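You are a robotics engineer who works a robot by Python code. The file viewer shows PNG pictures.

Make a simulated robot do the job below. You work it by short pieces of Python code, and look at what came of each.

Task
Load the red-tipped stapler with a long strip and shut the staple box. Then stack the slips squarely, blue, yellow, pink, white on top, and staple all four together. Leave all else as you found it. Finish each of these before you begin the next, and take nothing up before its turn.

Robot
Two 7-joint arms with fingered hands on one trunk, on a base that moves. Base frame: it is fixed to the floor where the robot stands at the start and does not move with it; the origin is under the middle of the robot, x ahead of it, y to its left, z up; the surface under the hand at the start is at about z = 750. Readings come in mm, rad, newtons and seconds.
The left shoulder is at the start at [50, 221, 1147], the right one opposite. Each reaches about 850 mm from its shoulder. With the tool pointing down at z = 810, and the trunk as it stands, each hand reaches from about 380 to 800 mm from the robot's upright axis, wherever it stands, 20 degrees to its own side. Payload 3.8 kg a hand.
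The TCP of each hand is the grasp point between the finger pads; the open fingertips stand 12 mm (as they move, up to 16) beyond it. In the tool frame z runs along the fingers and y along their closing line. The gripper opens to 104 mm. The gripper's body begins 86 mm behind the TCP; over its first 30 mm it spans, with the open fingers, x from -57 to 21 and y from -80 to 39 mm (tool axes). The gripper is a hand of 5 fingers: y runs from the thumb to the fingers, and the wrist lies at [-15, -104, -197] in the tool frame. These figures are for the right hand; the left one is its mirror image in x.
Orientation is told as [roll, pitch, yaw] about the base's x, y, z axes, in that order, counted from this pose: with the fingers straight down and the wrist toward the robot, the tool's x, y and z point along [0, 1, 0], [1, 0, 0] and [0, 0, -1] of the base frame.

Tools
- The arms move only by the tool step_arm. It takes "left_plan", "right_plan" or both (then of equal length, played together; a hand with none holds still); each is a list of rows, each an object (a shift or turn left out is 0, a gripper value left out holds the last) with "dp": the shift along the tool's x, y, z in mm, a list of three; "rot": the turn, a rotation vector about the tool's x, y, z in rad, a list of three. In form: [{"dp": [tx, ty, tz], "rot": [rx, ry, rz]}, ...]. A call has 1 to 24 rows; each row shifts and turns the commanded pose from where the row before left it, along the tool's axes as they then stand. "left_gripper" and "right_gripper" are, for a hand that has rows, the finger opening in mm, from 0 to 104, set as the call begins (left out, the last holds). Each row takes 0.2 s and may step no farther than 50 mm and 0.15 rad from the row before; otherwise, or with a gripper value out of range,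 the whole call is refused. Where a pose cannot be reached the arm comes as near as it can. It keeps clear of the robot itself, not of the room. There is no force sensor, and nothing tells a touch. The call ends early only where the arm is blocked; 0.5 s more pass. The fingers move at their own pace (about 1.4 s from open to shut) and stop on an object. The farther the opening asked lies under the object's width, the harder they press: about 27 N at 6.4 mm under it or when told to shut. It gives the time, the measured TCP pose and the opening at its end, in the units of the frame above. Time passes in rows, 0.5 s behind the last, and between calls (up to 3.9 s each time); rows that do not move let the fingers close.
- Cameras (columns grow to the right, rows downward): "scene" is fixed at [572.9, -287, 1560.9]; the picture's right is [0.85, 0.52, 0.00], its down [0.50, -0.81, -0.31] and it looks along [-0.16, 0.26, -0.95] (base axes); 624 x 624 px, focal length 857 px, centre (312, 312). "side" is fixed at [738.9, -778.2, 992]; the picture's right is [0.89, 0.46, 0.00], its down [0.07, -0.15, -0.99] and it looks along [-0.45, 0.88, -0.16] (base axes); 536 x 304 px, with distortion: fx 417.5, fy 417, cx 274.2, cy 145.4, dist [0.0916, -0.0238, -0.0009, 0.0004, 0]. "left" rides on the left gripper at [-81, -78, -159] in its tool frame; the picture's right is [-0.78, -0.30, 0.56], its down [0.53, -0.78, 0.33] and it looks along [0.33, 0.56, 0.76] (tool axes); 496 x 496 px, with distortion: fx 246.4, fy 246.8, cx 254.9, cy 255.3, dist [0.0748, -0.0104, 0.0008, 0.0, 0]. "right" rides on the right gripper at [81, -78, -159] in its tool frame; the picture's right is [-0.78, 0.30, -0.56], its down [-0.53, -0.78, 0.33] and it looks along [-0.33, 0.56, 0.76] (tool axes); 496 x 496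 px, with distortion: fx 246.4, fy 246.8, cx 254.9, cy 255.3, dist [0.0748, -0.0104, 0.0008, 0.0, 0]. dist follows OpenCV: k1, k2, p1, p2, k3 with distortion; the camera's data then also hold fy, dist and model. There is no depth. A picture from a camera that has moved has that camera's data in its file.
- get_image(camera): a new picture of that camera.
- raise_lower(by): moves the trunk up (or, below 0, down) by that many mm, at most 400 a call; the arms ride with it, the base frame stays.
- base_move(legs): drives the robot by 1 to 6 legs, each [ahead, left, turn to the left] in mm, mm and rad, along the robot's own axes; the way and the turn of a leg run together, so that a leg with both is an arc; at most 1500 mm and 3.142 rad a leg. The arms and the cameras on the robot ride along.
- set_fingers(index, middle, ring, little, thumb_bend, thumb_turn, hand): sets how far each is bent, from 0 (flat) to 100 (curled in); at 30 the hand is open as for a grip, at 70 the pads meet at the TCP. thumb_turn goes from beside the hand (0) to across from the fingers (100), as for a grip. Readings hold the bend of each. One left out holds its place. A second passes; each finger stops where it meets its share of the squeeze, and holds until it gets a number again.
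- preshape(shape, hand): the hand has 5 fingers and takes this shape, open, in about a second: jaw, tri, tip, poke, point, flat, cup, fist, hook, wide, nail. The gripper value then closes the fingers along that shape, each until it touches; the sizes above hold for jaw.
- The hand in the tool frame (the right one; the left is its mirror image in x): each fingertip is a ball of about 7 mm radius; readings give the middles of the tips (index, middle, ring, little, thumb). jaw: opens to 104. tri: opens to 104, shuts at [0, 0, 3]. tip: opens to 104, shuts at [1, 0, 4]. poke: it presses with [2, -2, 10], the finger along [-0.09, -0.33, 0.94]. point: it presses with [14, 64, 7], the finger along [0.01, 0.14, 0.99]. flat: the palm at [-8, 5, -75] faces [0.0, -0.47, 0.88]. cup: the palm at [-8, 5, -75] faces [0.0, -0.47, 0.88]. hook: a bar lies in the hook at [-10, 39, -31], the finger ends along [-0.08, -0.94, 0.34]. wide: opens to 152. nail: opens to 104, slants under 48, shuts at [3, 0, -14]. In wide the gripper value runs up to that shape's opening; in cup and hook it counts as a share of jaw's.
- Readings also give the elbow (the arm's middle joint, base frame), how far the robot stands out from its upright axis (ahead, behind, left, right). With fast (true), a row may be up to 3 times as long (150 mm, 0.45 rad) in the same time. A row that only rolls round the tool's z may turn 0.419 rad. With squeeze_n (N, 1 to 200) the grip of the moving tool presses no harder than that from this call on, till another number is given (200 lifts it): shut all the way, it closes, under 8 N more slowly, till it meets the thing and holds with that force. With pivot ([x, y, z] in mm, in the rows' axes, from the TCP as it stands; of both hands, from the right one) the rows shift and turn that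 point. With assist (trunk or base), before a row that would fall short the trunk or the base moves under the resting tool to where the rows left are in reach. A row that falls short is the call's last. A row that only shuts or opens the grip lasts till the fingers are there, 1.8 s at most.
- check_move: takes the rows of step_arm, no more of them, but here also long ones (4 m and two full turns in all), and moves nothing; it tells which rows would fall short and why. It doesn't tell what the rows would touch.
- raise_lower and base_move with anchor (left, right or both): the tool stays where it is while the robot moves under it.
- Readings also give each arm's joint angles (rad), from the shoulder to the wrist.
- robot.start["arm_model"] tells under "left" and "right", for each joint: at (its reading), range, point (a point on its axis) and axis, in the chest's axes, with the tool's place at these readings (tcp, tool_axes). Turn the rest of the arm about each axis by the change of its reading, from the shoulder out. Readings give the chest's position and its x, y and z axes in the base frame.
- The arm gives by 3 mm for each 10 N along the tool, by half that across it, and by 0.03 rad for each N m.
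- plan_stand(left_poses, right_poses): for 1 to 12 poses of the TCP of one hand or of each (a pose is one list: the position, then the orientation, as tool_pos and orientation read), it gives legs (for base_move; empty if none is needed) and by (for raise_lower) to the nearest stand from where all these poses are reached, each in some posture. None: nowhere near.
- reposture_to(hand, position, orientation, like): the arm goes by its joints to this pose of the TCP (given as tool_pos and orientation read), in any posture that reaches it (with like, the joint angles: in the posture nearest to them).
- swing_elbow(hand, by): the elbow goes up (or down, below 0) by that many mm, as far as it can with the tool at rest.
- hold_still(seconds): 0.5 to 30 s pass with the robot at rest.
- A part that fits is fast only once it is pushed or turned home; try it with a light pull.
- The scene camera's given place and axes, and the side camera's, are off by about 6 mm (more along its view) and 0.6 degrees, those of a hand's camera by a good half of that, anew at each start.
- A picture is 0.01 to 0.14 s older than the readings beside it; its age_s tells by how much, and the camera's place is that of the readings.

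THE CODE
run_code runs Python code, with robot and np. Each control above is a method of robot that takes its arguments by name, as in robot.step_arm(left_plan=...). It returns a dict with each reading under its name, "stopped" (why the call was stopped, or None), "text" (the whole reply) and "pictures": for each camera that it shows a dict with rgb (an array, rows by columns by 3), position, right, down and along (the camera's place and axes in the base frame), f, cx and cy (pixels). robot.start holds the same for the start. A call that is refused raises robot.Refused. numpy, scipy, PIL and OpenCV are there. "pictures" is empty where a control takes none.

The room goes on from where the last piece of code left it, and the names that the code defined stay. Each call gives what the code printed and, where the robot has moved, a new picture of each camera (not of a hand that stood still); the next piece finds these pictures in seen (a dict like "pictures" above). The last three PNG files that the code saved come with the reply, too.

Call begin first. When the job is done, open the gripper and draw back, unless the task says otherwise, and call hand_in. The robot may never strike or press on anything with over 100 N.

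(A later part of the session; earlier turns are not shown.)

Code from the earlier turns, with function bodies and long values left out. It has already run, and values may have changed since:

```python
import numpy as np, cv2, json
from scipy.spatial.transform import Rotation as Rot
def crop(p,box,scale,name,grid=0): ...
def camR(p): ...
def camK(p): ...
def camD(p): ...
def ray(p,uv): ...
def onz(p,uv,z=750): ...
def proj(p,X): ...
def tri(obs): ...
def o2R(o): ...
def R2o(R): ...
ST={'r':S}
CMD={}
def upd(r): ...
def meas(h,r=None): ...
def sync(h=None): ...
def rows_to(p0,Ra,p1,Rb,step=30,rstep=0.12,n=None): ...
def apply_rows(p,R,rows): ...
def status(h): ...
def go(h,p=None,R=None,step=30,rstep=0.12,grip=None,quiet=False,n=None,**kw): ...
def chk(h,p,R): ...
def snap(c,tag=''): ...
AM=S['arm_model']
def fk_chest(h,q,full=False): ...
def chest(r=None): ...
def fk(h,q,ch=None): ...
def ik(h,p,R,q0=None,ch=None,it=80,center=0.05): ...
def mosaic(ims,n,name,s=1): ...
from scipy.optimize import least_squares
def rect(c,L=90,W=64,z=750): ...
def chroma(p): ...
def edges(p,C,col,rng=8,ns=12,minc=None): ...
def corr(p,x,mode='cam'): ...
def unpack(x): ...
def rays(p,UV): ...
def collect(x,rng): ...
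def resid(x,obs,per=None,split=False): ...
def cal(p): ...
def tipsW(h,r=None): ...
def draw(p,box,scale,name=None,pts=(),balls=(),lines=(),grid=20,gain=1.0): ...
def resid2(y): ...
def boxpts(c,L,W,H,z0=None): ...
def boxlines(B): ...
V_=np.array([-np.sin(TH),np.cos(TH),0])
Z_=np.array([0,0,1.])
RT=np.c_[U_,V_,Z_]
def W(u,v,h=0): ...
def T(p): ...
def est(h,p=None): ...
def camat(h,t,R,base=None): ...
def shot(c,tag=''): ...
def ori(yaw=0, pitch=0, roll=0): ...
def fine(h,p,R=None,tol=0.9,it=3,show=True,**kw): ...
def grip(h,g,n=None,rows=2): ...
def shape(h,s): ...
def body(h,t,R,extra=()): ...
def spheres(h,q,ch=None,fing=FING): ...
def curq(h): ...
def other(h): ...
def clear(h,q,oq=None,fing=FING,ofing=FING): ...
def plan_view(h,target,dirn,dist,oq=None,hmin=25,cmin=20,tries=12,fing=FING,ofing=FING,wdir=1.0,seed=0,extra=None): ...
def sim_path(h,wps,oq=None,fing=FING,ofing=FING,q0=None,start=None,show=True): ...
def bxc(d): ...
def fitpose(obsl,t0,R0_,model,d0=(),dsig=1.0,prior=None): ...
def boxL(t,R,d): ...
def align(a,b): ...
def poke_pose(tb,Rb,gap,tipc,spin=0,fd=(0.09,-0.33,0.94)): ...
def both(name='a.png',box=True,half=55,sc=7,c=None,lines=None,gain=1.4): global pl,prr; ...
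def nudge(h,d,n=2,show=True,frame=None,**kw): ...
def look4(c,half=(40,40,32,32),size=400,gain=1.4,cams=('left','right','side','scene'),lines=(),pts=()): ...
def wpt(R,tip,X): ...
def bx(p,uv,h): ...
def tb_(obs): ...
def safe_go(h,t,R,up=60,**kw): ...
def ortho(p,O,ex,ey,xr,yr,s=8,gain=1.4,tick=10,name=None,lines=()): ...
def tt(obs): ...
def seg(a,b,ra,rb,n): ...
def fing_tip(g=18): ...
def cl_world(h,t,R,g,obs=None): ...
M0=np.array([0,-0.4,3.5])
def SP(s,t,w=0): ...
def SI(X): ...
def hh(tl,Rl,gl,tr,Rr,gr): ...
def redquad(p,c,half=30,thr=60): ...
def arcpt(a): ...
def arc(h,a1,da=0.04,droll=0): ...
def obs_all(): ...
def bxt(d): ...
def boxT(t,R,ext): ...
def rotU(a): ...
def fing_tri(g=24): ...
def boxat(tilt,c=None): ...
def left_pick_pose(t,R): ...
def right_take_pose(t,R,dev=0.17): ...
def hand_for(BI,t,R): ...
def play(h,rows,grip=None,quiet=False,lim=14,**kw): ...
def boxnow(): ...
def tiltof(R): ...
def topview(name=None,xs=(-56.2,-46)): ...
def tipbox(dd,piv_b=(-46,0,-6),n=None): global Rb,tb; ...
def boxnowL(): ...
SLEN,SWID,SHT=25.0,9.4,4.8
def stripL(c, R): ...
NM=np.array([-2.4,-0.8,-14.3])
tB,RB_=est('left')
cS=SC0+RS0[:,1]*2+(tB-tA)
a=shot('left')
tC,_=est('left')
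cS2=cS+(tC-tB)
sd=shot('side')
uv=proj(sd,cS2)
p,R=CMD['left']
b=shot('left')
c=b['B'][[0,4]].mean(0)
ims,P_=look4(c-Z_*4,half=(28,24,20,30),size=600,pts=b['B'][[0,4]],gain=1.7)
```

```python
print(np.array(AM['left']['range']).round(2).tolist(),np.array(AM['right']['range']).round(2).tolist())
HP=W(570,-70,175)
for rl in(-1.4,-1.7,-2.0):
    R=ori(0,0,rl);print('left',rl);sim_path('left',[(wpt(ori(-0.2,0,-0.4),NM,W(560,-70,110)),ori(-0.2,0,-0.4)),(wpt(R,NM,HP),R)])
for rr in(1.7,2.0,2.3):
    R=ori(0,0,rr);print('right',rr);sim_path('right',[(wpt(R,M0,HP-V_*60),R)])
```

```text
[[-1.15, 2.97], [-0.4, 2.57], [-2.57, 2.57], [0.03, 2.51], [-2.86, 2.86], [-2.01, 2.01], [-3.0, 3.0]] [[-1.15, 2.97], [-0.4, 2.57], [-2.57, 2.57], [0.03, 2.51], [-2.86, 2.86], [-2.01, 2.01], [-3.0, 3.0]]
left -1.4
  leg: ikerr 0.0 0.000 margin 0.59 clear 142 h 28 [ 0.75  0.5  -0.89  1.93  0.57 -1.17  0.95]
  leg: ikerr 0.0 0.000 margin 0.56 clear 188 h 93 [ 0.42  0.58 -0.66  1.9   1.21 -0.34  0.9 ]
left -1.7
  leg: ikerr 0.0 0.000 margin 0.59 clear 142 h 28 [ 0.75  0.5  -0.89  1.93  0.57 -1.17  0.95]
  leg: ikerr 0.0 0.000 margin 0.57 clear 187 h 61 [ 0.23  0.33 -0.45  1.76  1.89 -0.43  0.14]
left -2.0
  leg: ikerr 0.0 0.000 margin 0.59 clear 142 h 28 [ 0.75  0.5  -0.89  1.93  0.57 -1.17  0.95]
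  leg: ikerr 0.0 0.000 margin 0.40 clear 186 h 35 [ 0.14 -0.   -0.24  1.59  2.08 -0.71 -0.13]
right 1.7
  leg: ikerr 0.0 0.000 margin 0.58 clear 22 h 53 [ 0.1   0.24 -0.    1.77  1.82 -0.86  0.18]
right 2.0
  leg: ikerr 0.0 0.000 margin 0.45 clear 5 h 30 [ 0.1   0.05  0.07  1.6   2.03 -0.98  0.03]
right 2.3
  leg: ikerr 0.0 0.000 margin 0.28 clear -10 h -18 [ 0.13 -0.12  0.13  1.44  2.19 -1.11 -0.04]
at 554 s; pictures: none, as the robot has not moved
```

```python
HP=W(570,-70,195)
shape('right','tip');grip('right',24,200,rows=5)
go('left',wpt(ori(-0.2,0,-0.4),NM,W(560,-70,110)),ori(-0.2,0,-0.4),step=15,rstep=0.08,quiet=True)
RLh=ori(0,0,-1.7)
go('left',wpt(RLh,NM,HP),RLh,step=15,rstep=0.08)
RRh=ori(0,0,1.6)
sim_path('right',[(wpt(RRh,M0,HP-V_*75-Z_*10),RRh)])
go('right',wpt(RRh,M0,HP-V_*75-Z_*10),RRh,step=20,rstep=0.08)
b=shot('left');print(ST['r']['left_finger_gap'],b['tips'][[0,4]])
c=b['B'][[0,4]].mean(0)
ims,P_=look4(c-Z_*7,half=(28,24,20,24),size=600,pts=b['B'][[0,4]],gain=1.7);mosaic(ims,2,'m.png')
```

```text
right gap 23.1 tips [[1.2, 18.9, 4.4], [-9.2, -2.6, -46.8], [-24.7, -6.7, -56.4], [-35.4, -9.3, -62.3], [0.0, -20.6, 2.7]] bend [60.0, 93.0, 95.0, 96.0, 61.0, 100.0]
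left t 562.9 pos [ 495.6 -292.7  944.3] ori [-1.705  0.003 -0.397] err [0.808 4.171 0.338] [-0.003  0.005 -0.004] gap 2.1 q [ 0.24  0.36 -0.45  1.82  1.82 -0.42  0.27] stop None
  leg: ikerr 0.0 0.000 margin 0.57 clear 46 h 61 [ 0.1   0.34 -0.    1.83  1.76 -0.85  0.28]
right t 565.1 pos [ 469.4 -356.8  934.8] ori [ 1.594 -0.003 -0.391] err [-0.482 -0.965  0.402] [-0.007 -0.     0.002] gap 23.1 q [ 0.11  0.39 -0.04  1.83  1.8  -0.8   0.27] stop None
2.1 [[ -3.9   8.3 -13. ]
 [ -2.3 -11.8 -14.7]]
at 565 s; pictures: scene, right, left, side, m.png
```

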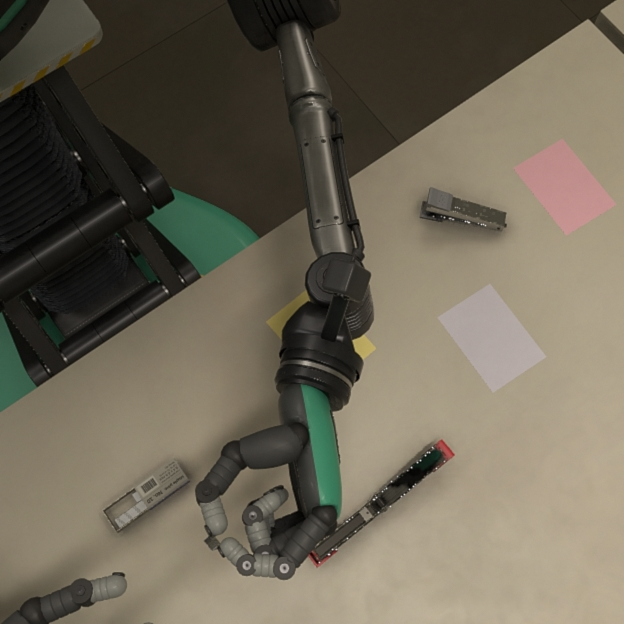

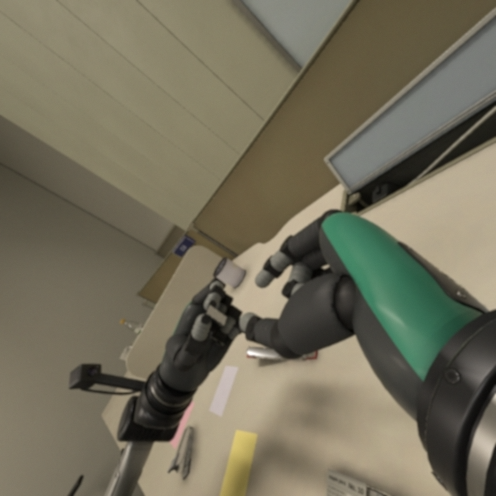

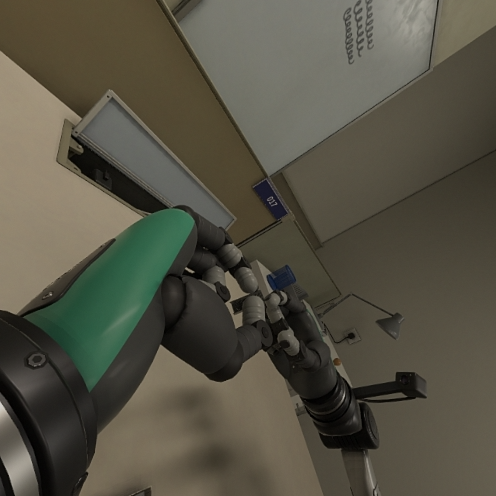

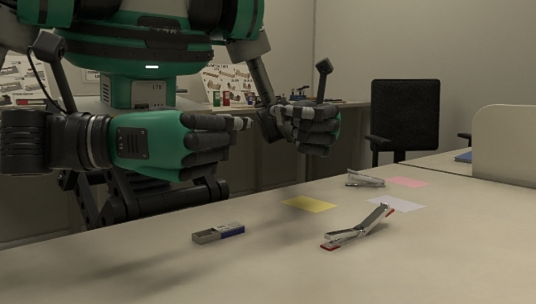

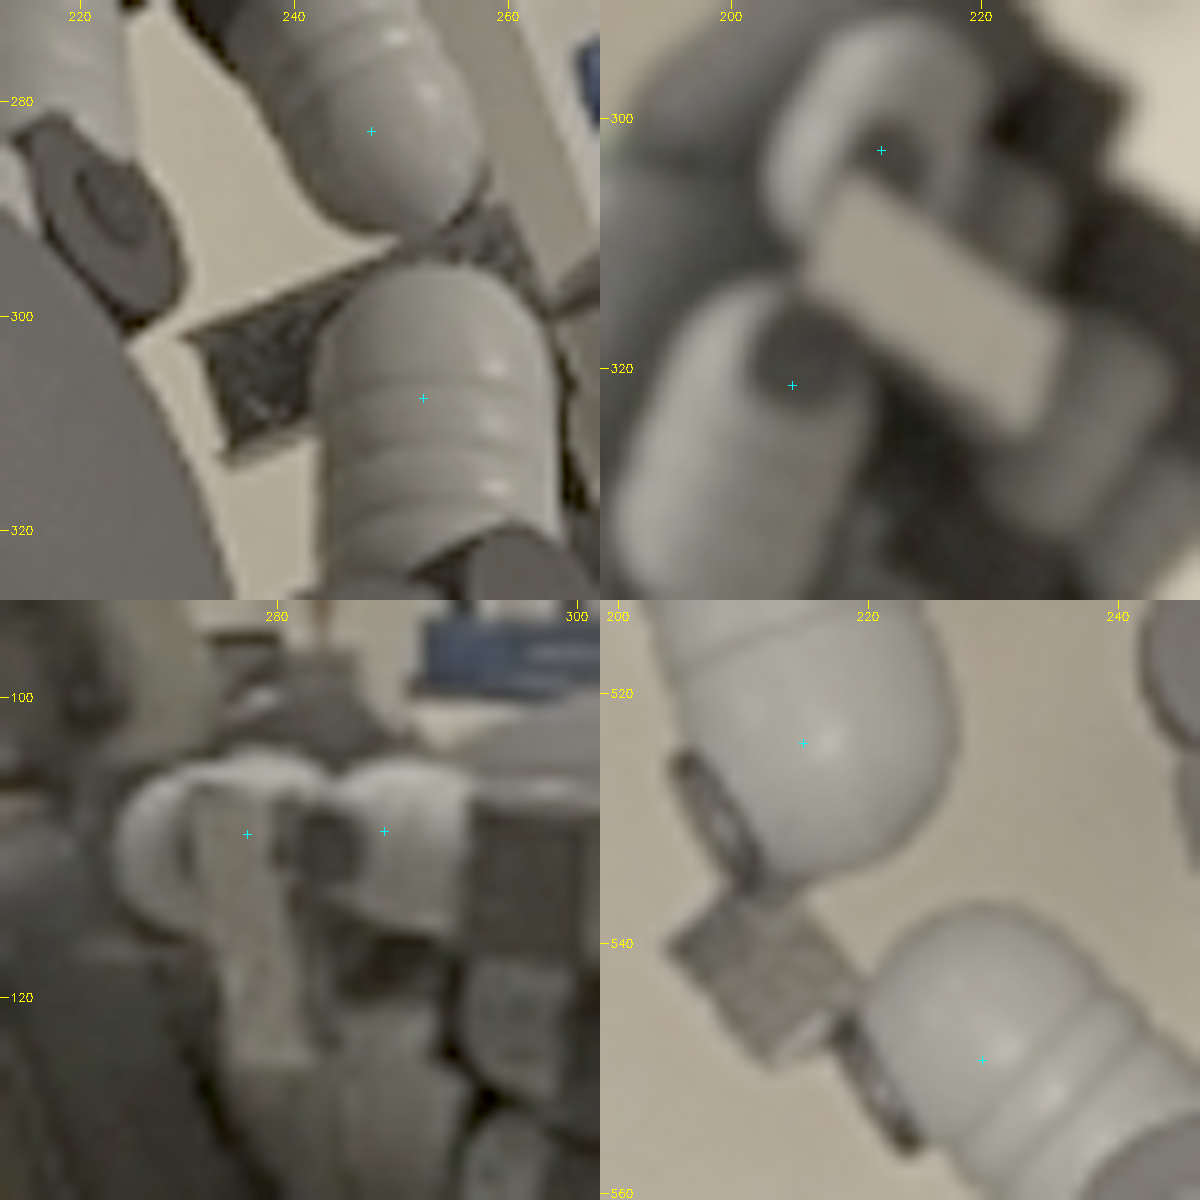

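```python
def fitstrip(obs,c0,R0_,wo=0.7):
    cams=list({id(o[0]):o[0] for o in obs}.values());ix={id(p):i for i,p in enumerate(cams)}
    def f(x):
        R=Rot.from_rotvec(x[3:6]).as_matrix()@R0_;c=c0+x[:3];r=[]
        for p,k,uv in obs:
            X=c+R@np.array([k[0]*SLEN/2,k[1]*SWID/2,k[2]*SHT]);i=ix[id(p)]
            r+=list(proj(p,X)+x[6+2*i:8+2*i]-uv)
        return np.r_[r,x[6:]*wo]
    s=least_squares(f,np.zeros(6+2*len(cams)));x=s.x
    print('res',s.fun[:2*len(obs)].round(1),'off',x[6:].round(1),[p['cam'] for p in cams])
    return c0+x[:3],Rot.from_rotvec(x[3:6]).as_matrix()@R0_
# strip frame: x to the free end (down), z from crown to legs (+v), y = z x x
Rs0=np.c_[-Z_,np.cross(V_,-Z_),V_];print(RT.T@Rs0)
# y = -u : thumb side is +y, index side is -y
obs=[(P_['right'],(-1,-1,0),(209.3,304.0)),(P_['right'],(-1,1,0),(205.2,313.2)),(P_['right'],(1,-1,0),(226.7,315.8)),(P_['right'],(1,1,0),(223.0,325.6)),
(P_['side'],(-1,1,0),(274.0,105.8)),(P_['side'],(-1,-1,0),(279.5,105.8)),(P_['side'],(1,1,0),(276.5,124.2)),(P_['side'],(1,-1,0),(282.7,124.2)),
(P_['scene'],(-1,1,0),(203.7,540.5)),(P_['scene'],(-1,-1,0),(212.5,549.8)),
(P_['left'],(1,-1,1),(229.2,301.7)),(P_['left'],(1,1,1),(233.0,313.5)),(P_['left'],(-1,-1,0),(259.5,289.5))]
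cs,Rs=fitstrip(obs,c-Z_*7-V_*8,Rs0)
print(T(cs),(RT.T@Rs).round(3));print('left tips in strip',((b['B'][[0,4]]-cs)@Rs).round(1))
tL,RLm=b['est'];SIL=(RLm.T@(cs-tL),RLm.T@Rs)
ims=[]
for cam,hf in zip(('left','right','side','scene'),(28,24,20,24)):
    p=P_[cam];uv=np.round(proj(p,cs));ims.append(draw(p,(uv[0]-hf,uv[1]-hf,uv[0]+hf,uv[1]+hf),250/hf,gain=1.6,lines=stripL(cs,Rs)))
mosaic(ims,2,'m.png')
```

```text
[[ 0. -1.  0.]
 [ 0. -0.  1.]
 [-1.  0.  0.]]
res [-0.4  0.2  0.4 -0.8 -0.4  0.9  0.5 -0.7  0.2 -0.1  0.1  0.3  0.2 -0.6 -0.7  0.  -0.3 -0.4  0.2  0.4 -0.7  0.  -0.5  0.1  1.   0.1] off [-0.4  0.7  0.5  0.8  0.   0.1  0.3 -0.3] ['right', 'side', 'scene', 'left']
[567.925 -76.035 189.51 ] [[-0.032 -0.99  -0.14 ]
 [ 0.217 -0.144  0.966]
 [-0.976  0.     0.219]]
left tips in strip [[ -6.  -11.7   6.9]
 [ -3.4   8.   10.8]]
at 565 s; pictures: m.png
```

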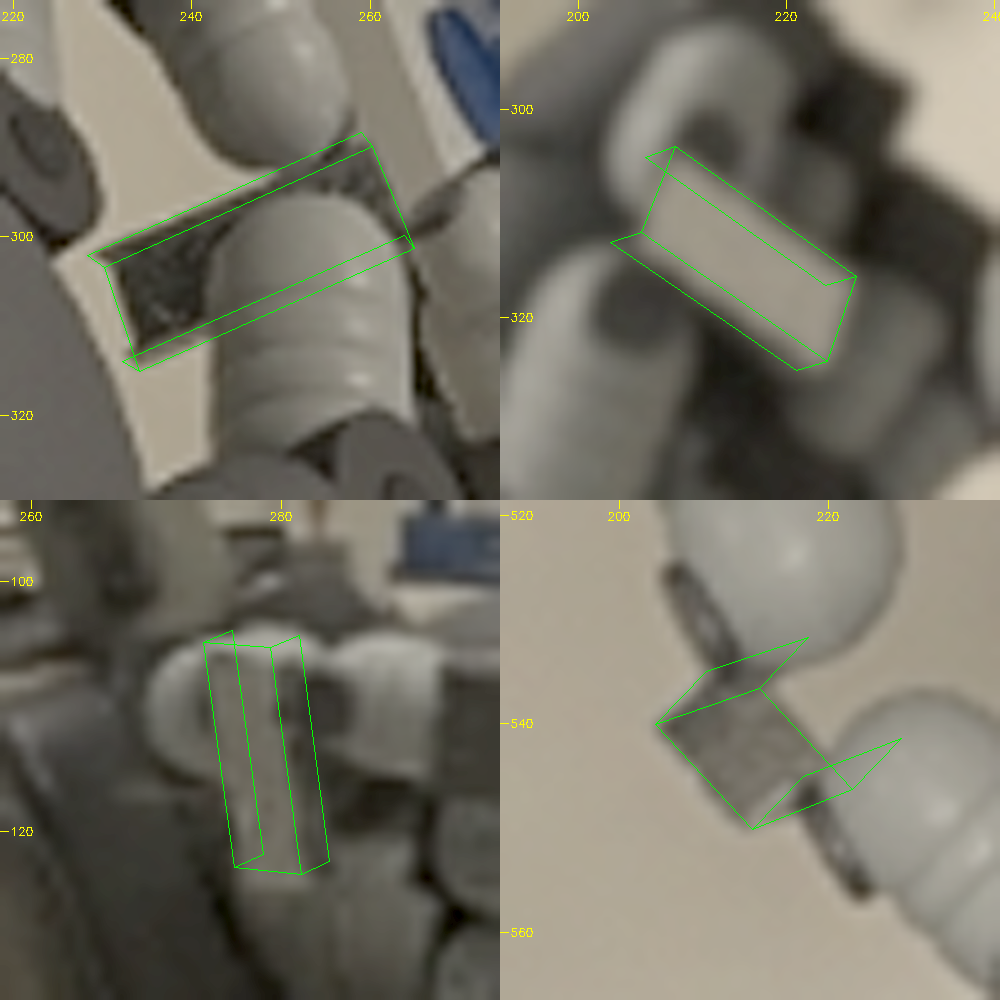

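```python
def stripnowL():
    t,R=est('left');return t+R@SIL[0],R@SIL[1]
dl=0.22
RRt=Rs@np.diag([-1,-1,1.])@Rot.from_rotvec([0,dl,0]).as_matrix()
GP=np.array([7.8,0,1.2])
pt=wpt(RRt,M0,cs+Rs@GP)
print(R2o(RT.T@RRt))
q,res=sim_path('right',[(pt-Rs[:,2]*22,RRt),(pt,RRt)])
grip('right',19,200,rows=2)
fine('right',pt-Rs[:,2]*20,RRt,step=12,rstep=0.07)
cs,Rs=stripnowL()
B=shot('right')['B'];print(((B[[0,4]]-cs)@Rs).round(1))
ims,P_=look4(cs-Rs[:,2]*6,half=(36,36,28,44),size=560,pts=B[[0,4]],gain=1.6,lines=stripL(cs,Rs));mosaic(ims,2,'m.png')
```

```text
[2.011 0.    0.144]
  leg: ikerr 0.0 0.000 margin 0.48 clear 2 h 30 [ 0.19  0.08 -0.03  1.51  2.07 -1.03  0.05]
  leg: ikerr 0.0 0.000 margin 0.45 clear -12 h 33 [ 0.18  0.04 -0.06  1.54  2.03 -1.    0.05]
right gap 16.5 tips [[0.3, 16.3, 4.1], [-9.1, -3.7, -48.2], [-24.7, -6.7, -56.4], [-36.3, -8.0, -62.1], [0.5, -16.7, 3.2]] bend [62.0, 93.0, 95.0, 96.0, 64.0, 100.0]
right at [571.284 -95.614 176.559] err [ 0.117 -0.04   0.267] 0.007 k 2 gap 17.8 q [ 0.21  0.21 -0.17  1.52  2.25 -0.92 -0.04]
[[  7.  -16.7 -18.5]
 [  7.1  16.3 -19.3]]
at 570 s; pictures: scene, right, side, m.png
```

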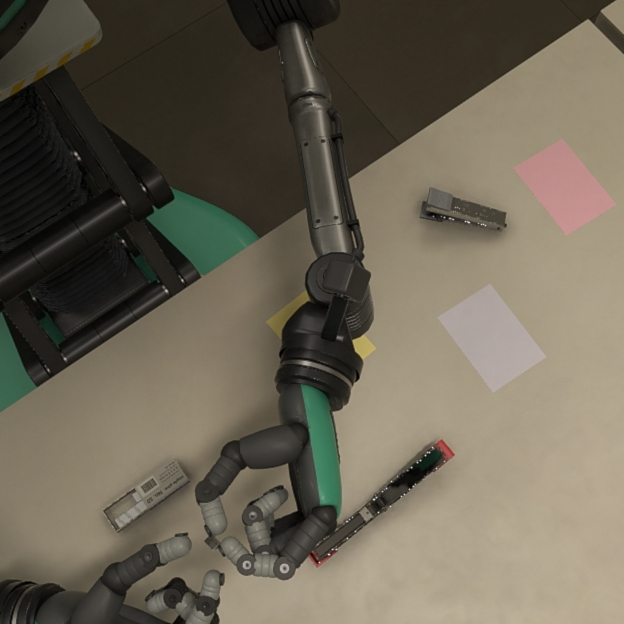

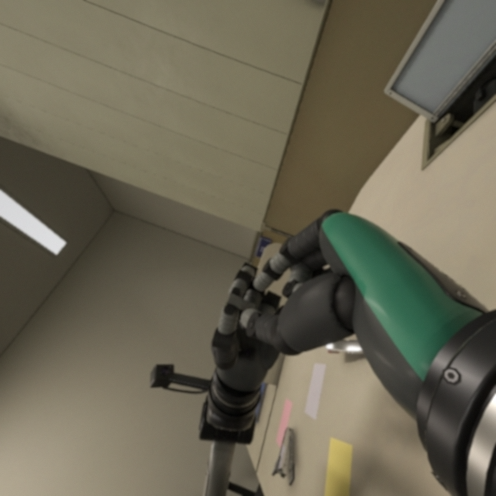

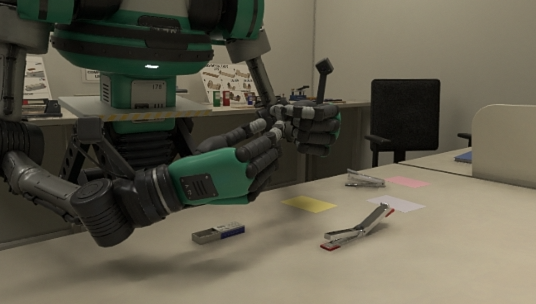

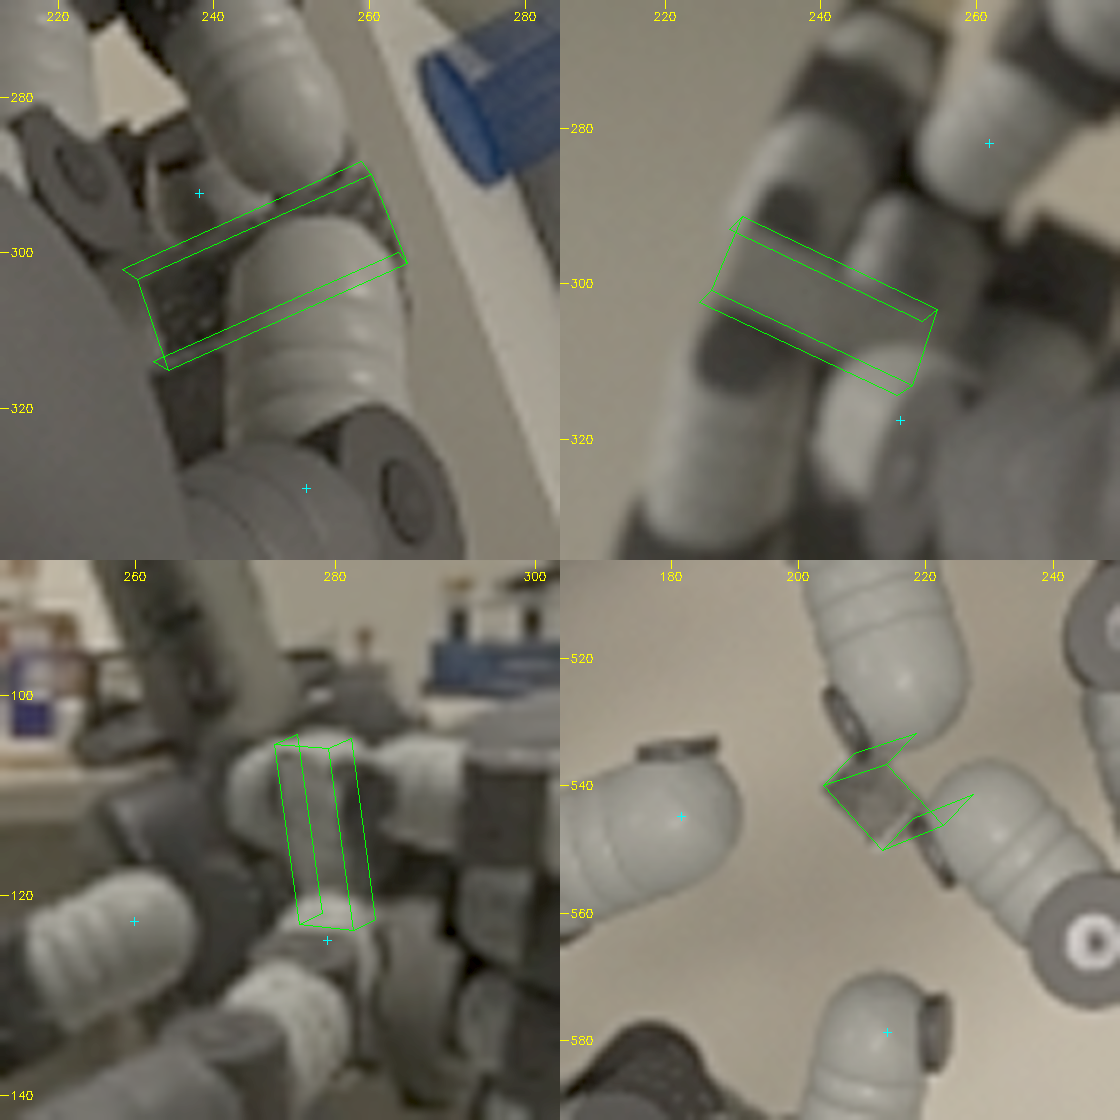

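```python
GP=np.array([8.6,0,1.2])
pt=wpt(RRt,M0,cs+Rs@GP)
fine('right',pt-Rs[:,2]*6,RRt,step=5,tol=0.8)
fine('right',pt,RRt,step=3,tol=0.7)
cs,Rs=stripnowL()
B=shot('right')['B'];print(((B[[0,4]]-cs)@Rs).round(1))
ims,P_=look4(cs,half=(32,32,24,32),size=560,pts=B[[0,4]],gain=1.6,lines=stripL(cs,Rs));mosaic(ims,2,'m.png')
```

```text
right at [569.208 -79.855 179.356] err [-0.095  1.82   0.82 ] 0.008 k 3 gap 17.8 q [ 0.2   0.22 -0.22  1.54  2.26 -0.87 -0.06]
right at [569.563 -75.658 180.676] err [1.101 0.223 0.827] 0.007 k 3 gap 17.8 q [ 0.21  0.21 -0.22  1.54  2.26 -0.87 -0.05]
[[  7.3 -17.8   2. ]
 [  7.4  15.2   1.1]]
at 575 s; pictures: scene, right, side, m.png
```

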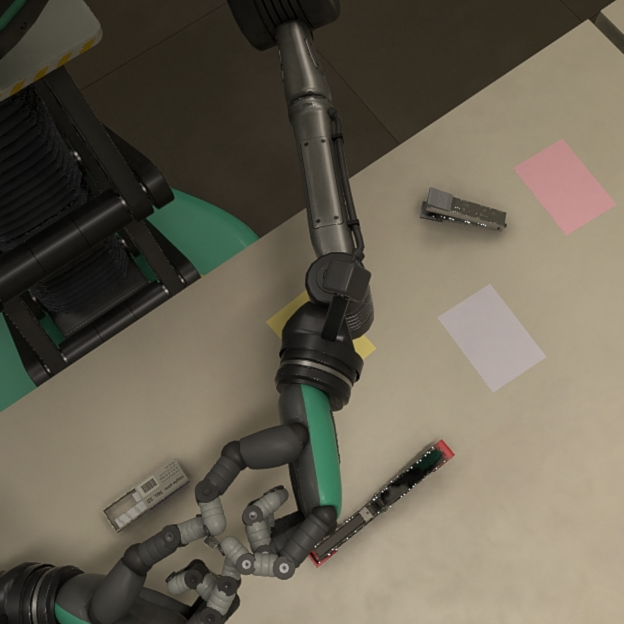

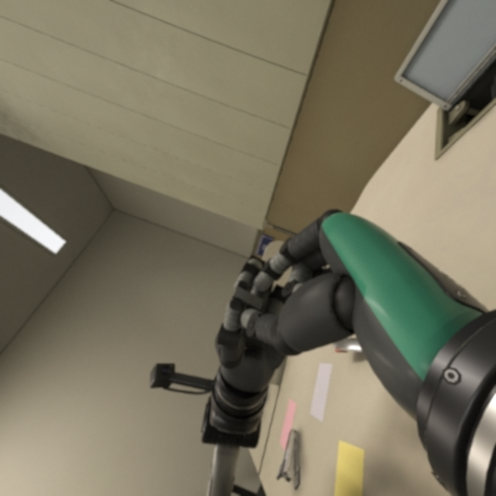

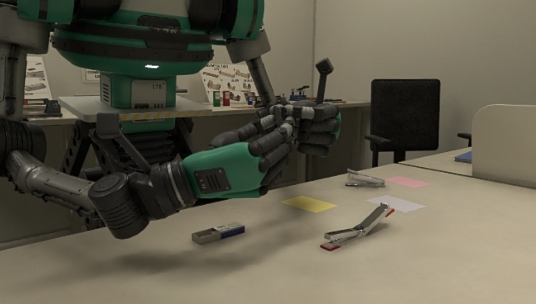

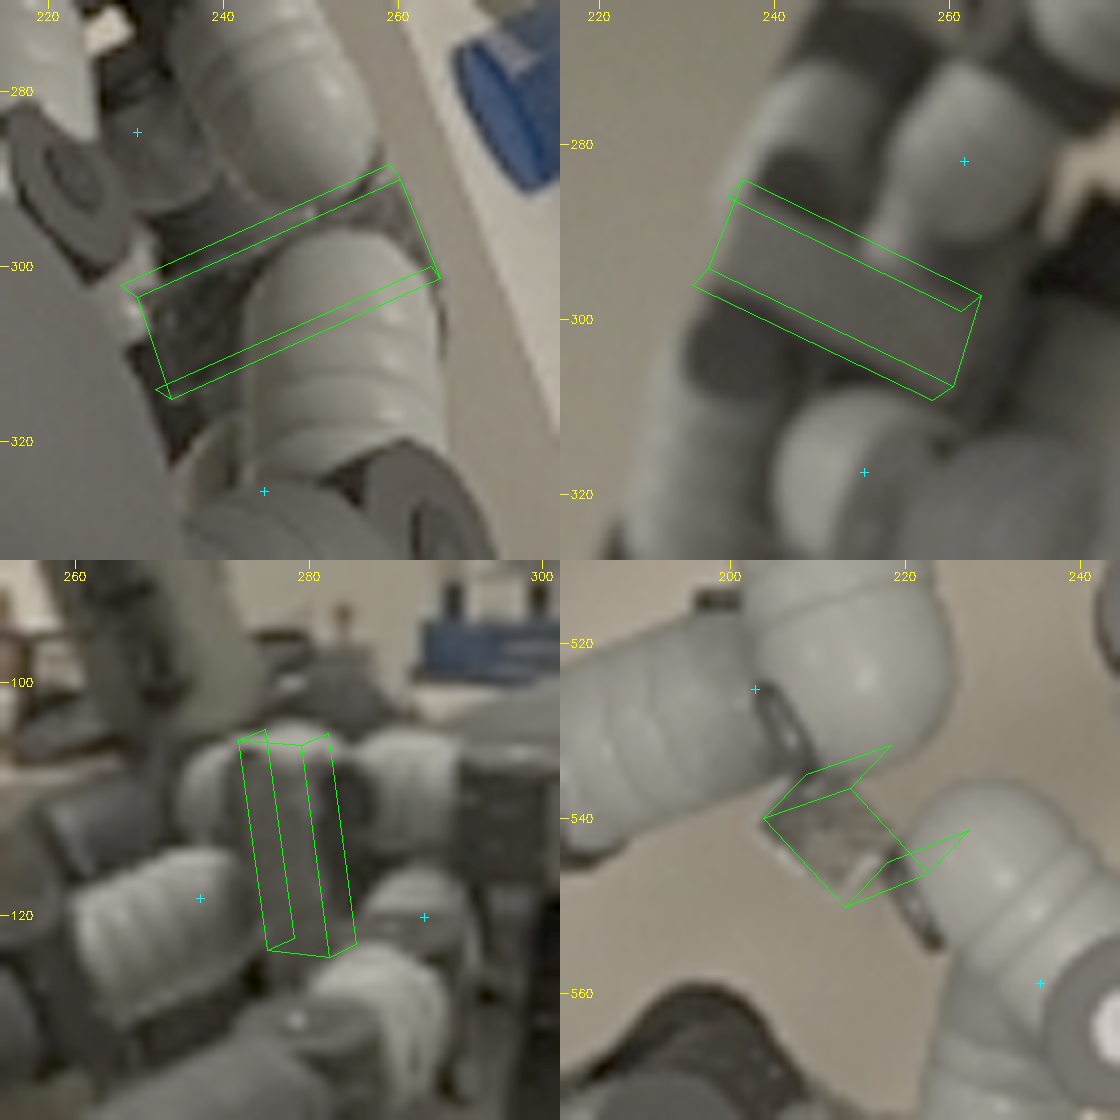

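```python
for k in range(3):
    B=shot('right')['B'];m=((B[[0,4]]-cs)@Rs).mean(0);e=np.array([8.0,0.5,1.4])-m;print(m.round(1))
    if np.linalg.norm(e)<0.9: break
    go('right',CMD['right'][0]+Rs@e*0.9,quiet=True,n=2)
B=shot('right')['B'];print(((B[[0,4]]-cs)@Rs).round(1))
r=grip('right',0,4,rows=6)
B=shot('right')['B'];print(((B[[0,4]]-cs)@Rs).round(1))
ims,P_=look4(cs,half=(32,32,24,32),size=560,pts=B[[0,4]],gain=1.6,lines=stripL(cs,Rs));mosaic(ims,2,'m.png')
```

```text
[ 7.4 -1.3  1.6]
[ 8.4 -0.   1.8]
[[  8.3 -16.5   2.3]
 [  8.4  16.5   1.4]]
right gap 4.7 tips [[0.2, 9.6, 4.1], [-8.8, -2.5, -55.4], [-25.0, -6.1, -61.7], [-35.7, -7.1, -67.4], [0.3, -11.0, 3.2]] bend [67.0, 98.0, 100.0, 100.0, 67.0, 100.0]
[[  8.6 -10.    2.2]
 [  8.8  10.6   1.4]]
at 578 s; pictures: scene, right, side, m.png
```

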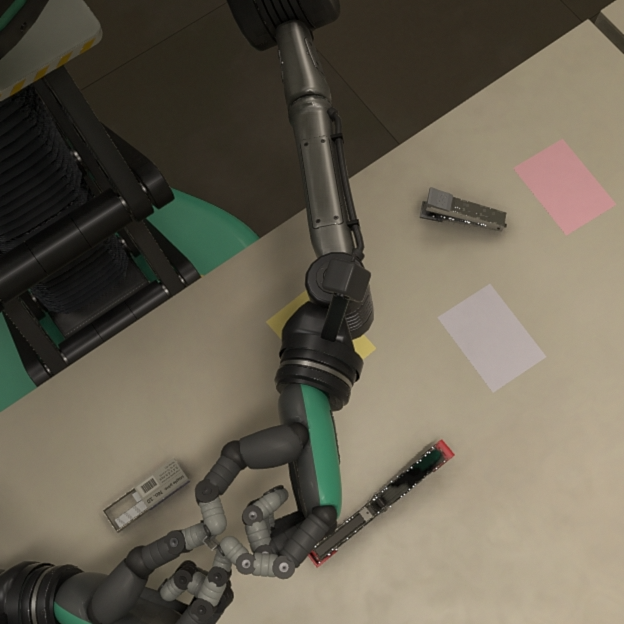

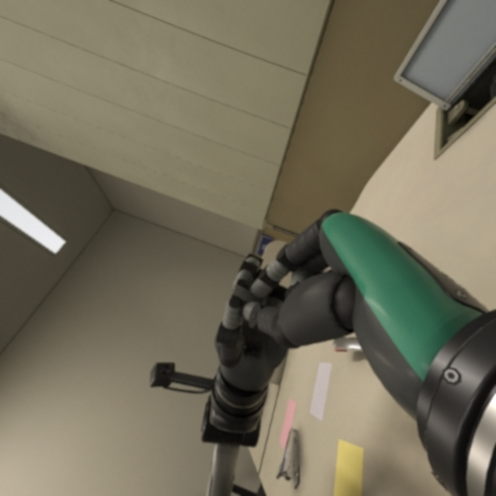

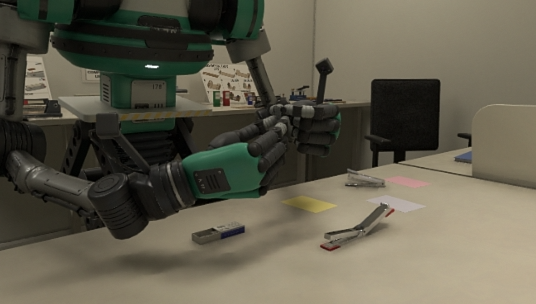

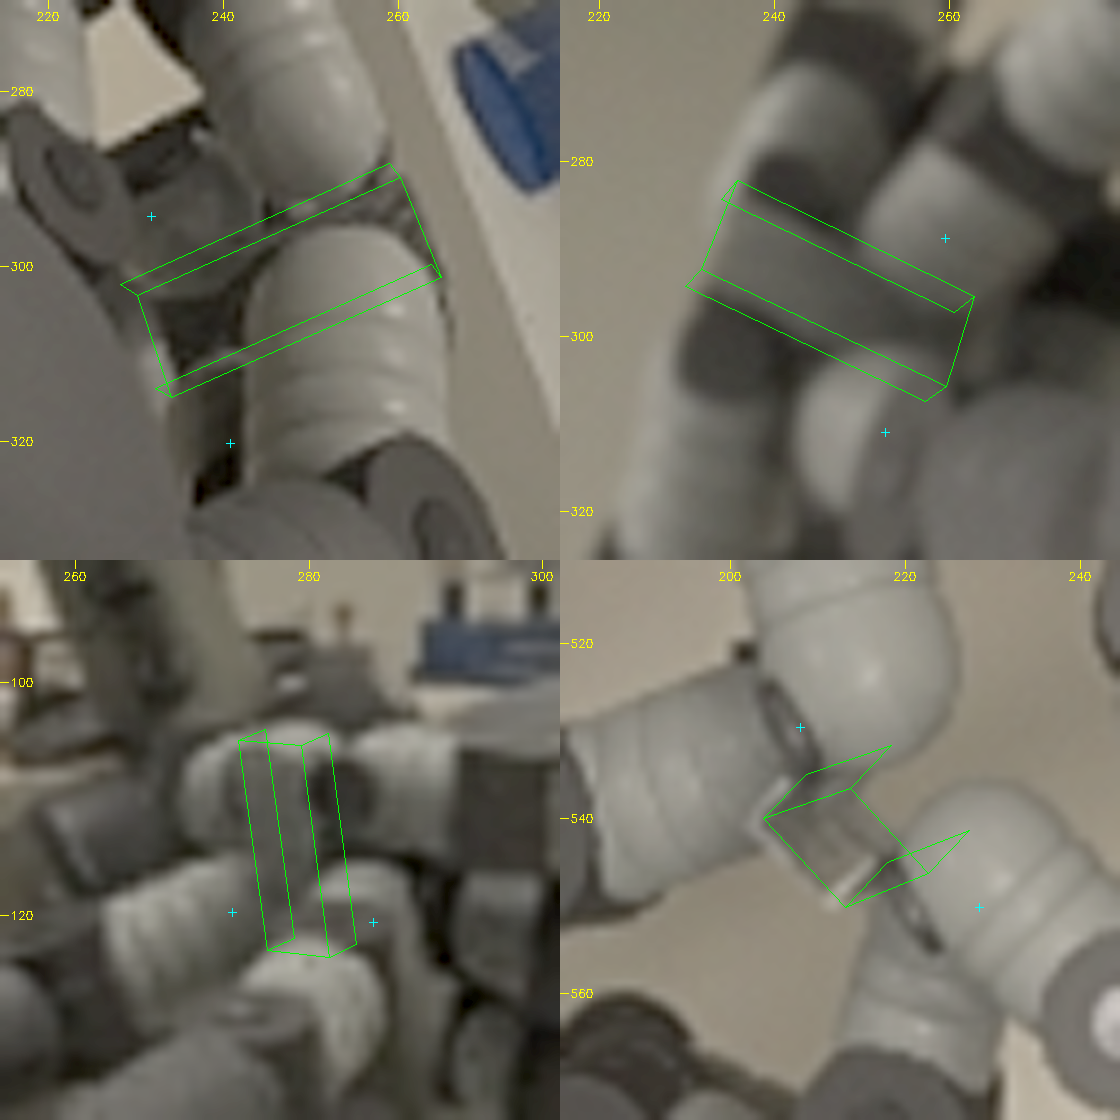

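```python
r=grip('left',18,5,rows=6)
go('left',CMD['left'][0]+Rs[:,2]*25,quiet=True,step=6)
pr=shot('right');B=pr['B'];print(pr['tips'][[0,4]],ST['r']['right_finger_gap'])
ims,P_=look4(cs,half=(28,28,20,24),size=600,pts=B[[0,4]],gain=1.6);mosaic(ims,2,'m.png')
```

```text
left gap 18.2 tips [[-3.5, 16.1, -12.8], [8.2, -4.0, -47.6], [25.4, -7.2, -56.8], [37.1, -8.2, -61.5], [-3.1, -17.3, -15.2]] bend [72.0, 93.0, 95.0, 96.0, 50.0, 100.0]
[[  0.2   9.6   4.1]
 [  0.3 -11.    3.2]] 4.7
at 581 s; pictures: scene, left, side, m.png
```

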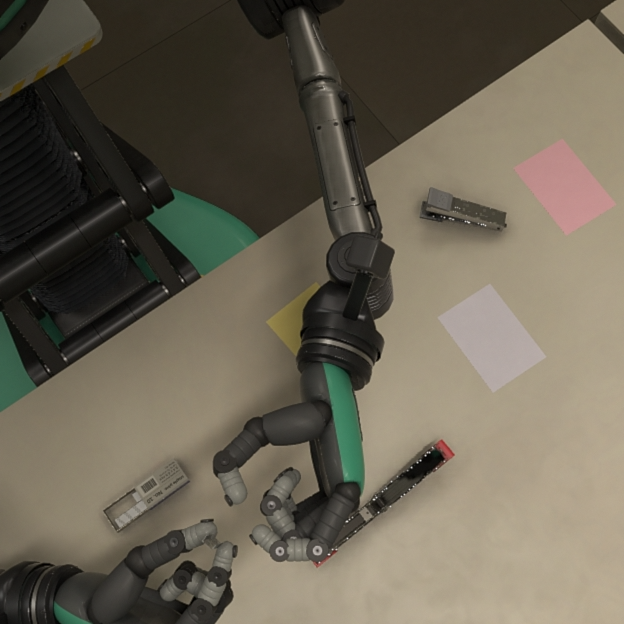

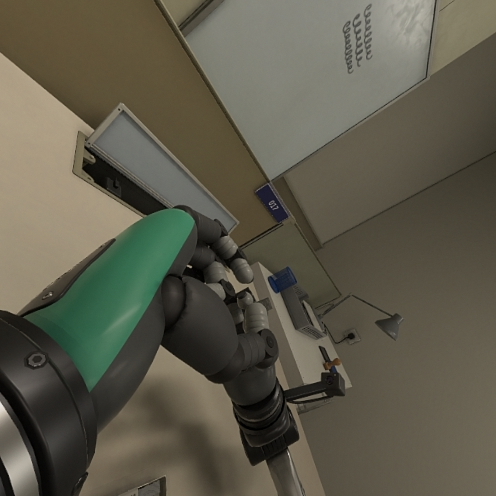

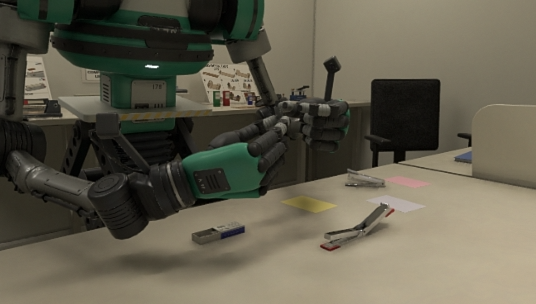

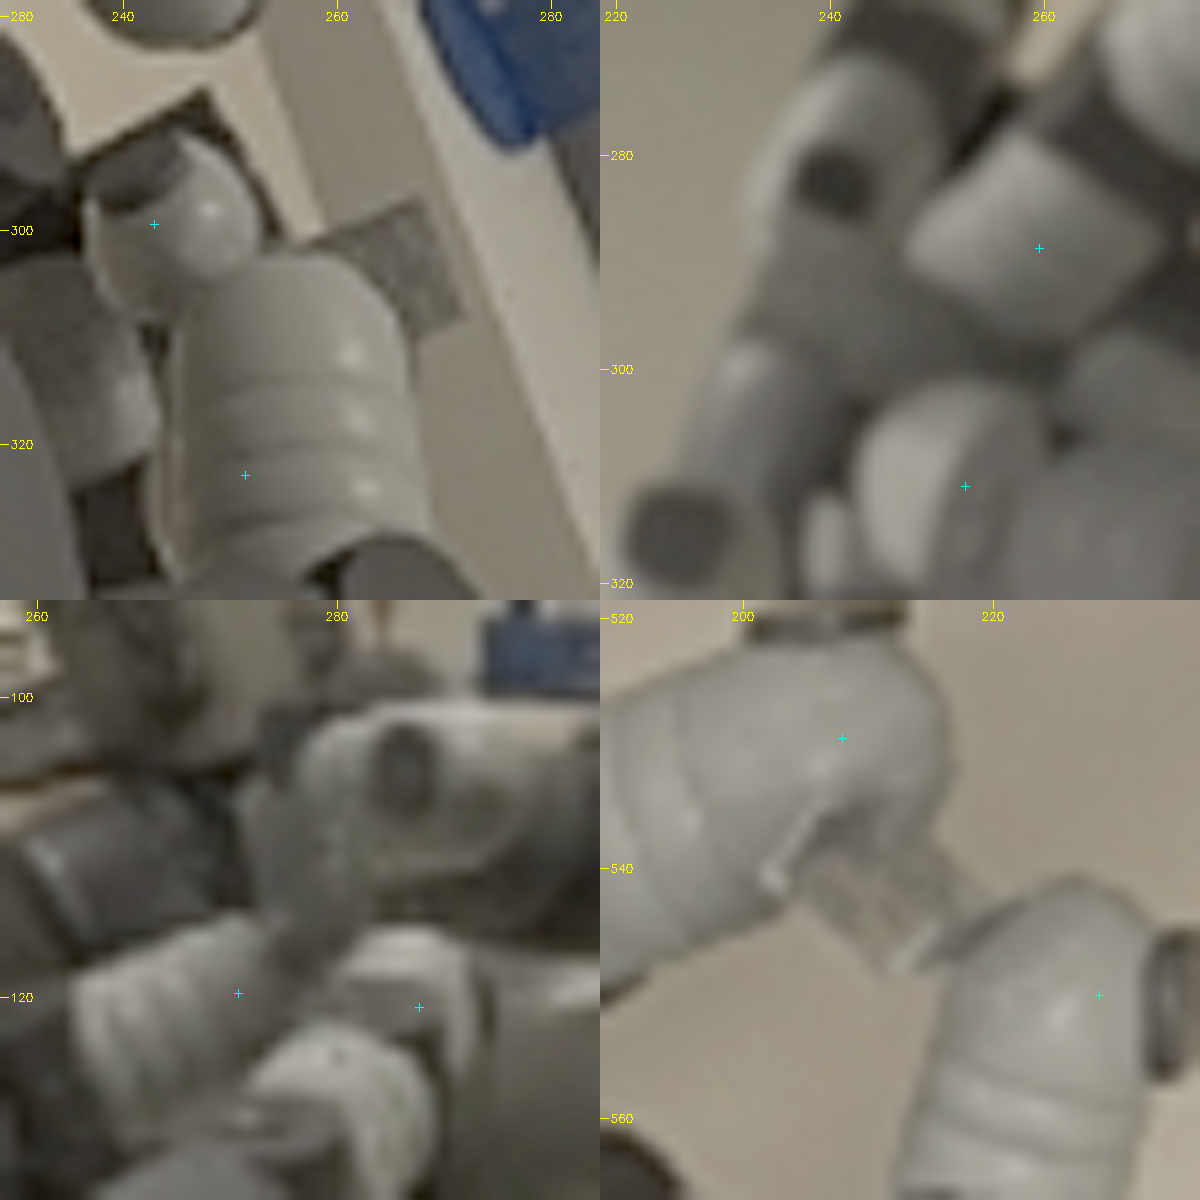

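```python
tR,RRm=pr['est'];SIR=(RRm.T@(cs-tR),RRm.T@Rs)
def stripnow():
    t,R=est('right');return t+R@SIR[0],R@SIR[1]
go('left',W(560,150,235),ori(0,0,-1.3),step=25,rstep=0.1,quiet=True)
shape('left','fist')
wps=[(wpt(ori(0.07,0,1.0),M0,W(575,-80,150)),ori(0.07,0,1.0)),(wpt(ori(0,0,0.1),M0,W(600,-70,45)),ori(0,0,0.1))]
sim_path('right',wps)
for p,R in wps: go('right',p,R,step=14,rstep=0.07,quiet=True)
status('right');print(ST['r']['right_fingertips'])
c1,R1=stripnow()
ims,P_=look4(c1,half=(28,28,20,24),size=600,gain=1.6,lines=stripL(c1,R1));mosaic(ims,2,'m.png')
```

```text
leg: ikerr 0.0 0.000 margin 0.55 clear 212 h 53 [ 0.41  0.65 -0.46  1.96  1.11 -0.78  0.8 ]
  leg: ikerr 0.0 0.000 margin 0.55 clear 126 h 36 [ 0.8   0.43 -0.97  1.77  0.29 -1.36  1.03]
right t 591.8 pos [ 527.4 -295.7  797.8] ori [ 0.095  0.    -0.398] err [-0.151 -0.541 -0.183] [-0.005  0.002 -0.005] gap 4.7 q [ 0.84  0.44 -1.02  1.77  0.32 -1.35  1.07] stop None
[[0.2, 9.6, 4.1], [-8.8, -2.5, -55.4], [-25.0, -6.1, -61.7], [-35.7, -7.1, -67.4], [0.3, -11.0, 3.2]]
at 592 s; pictures: scene, right, left, side, m.png
```

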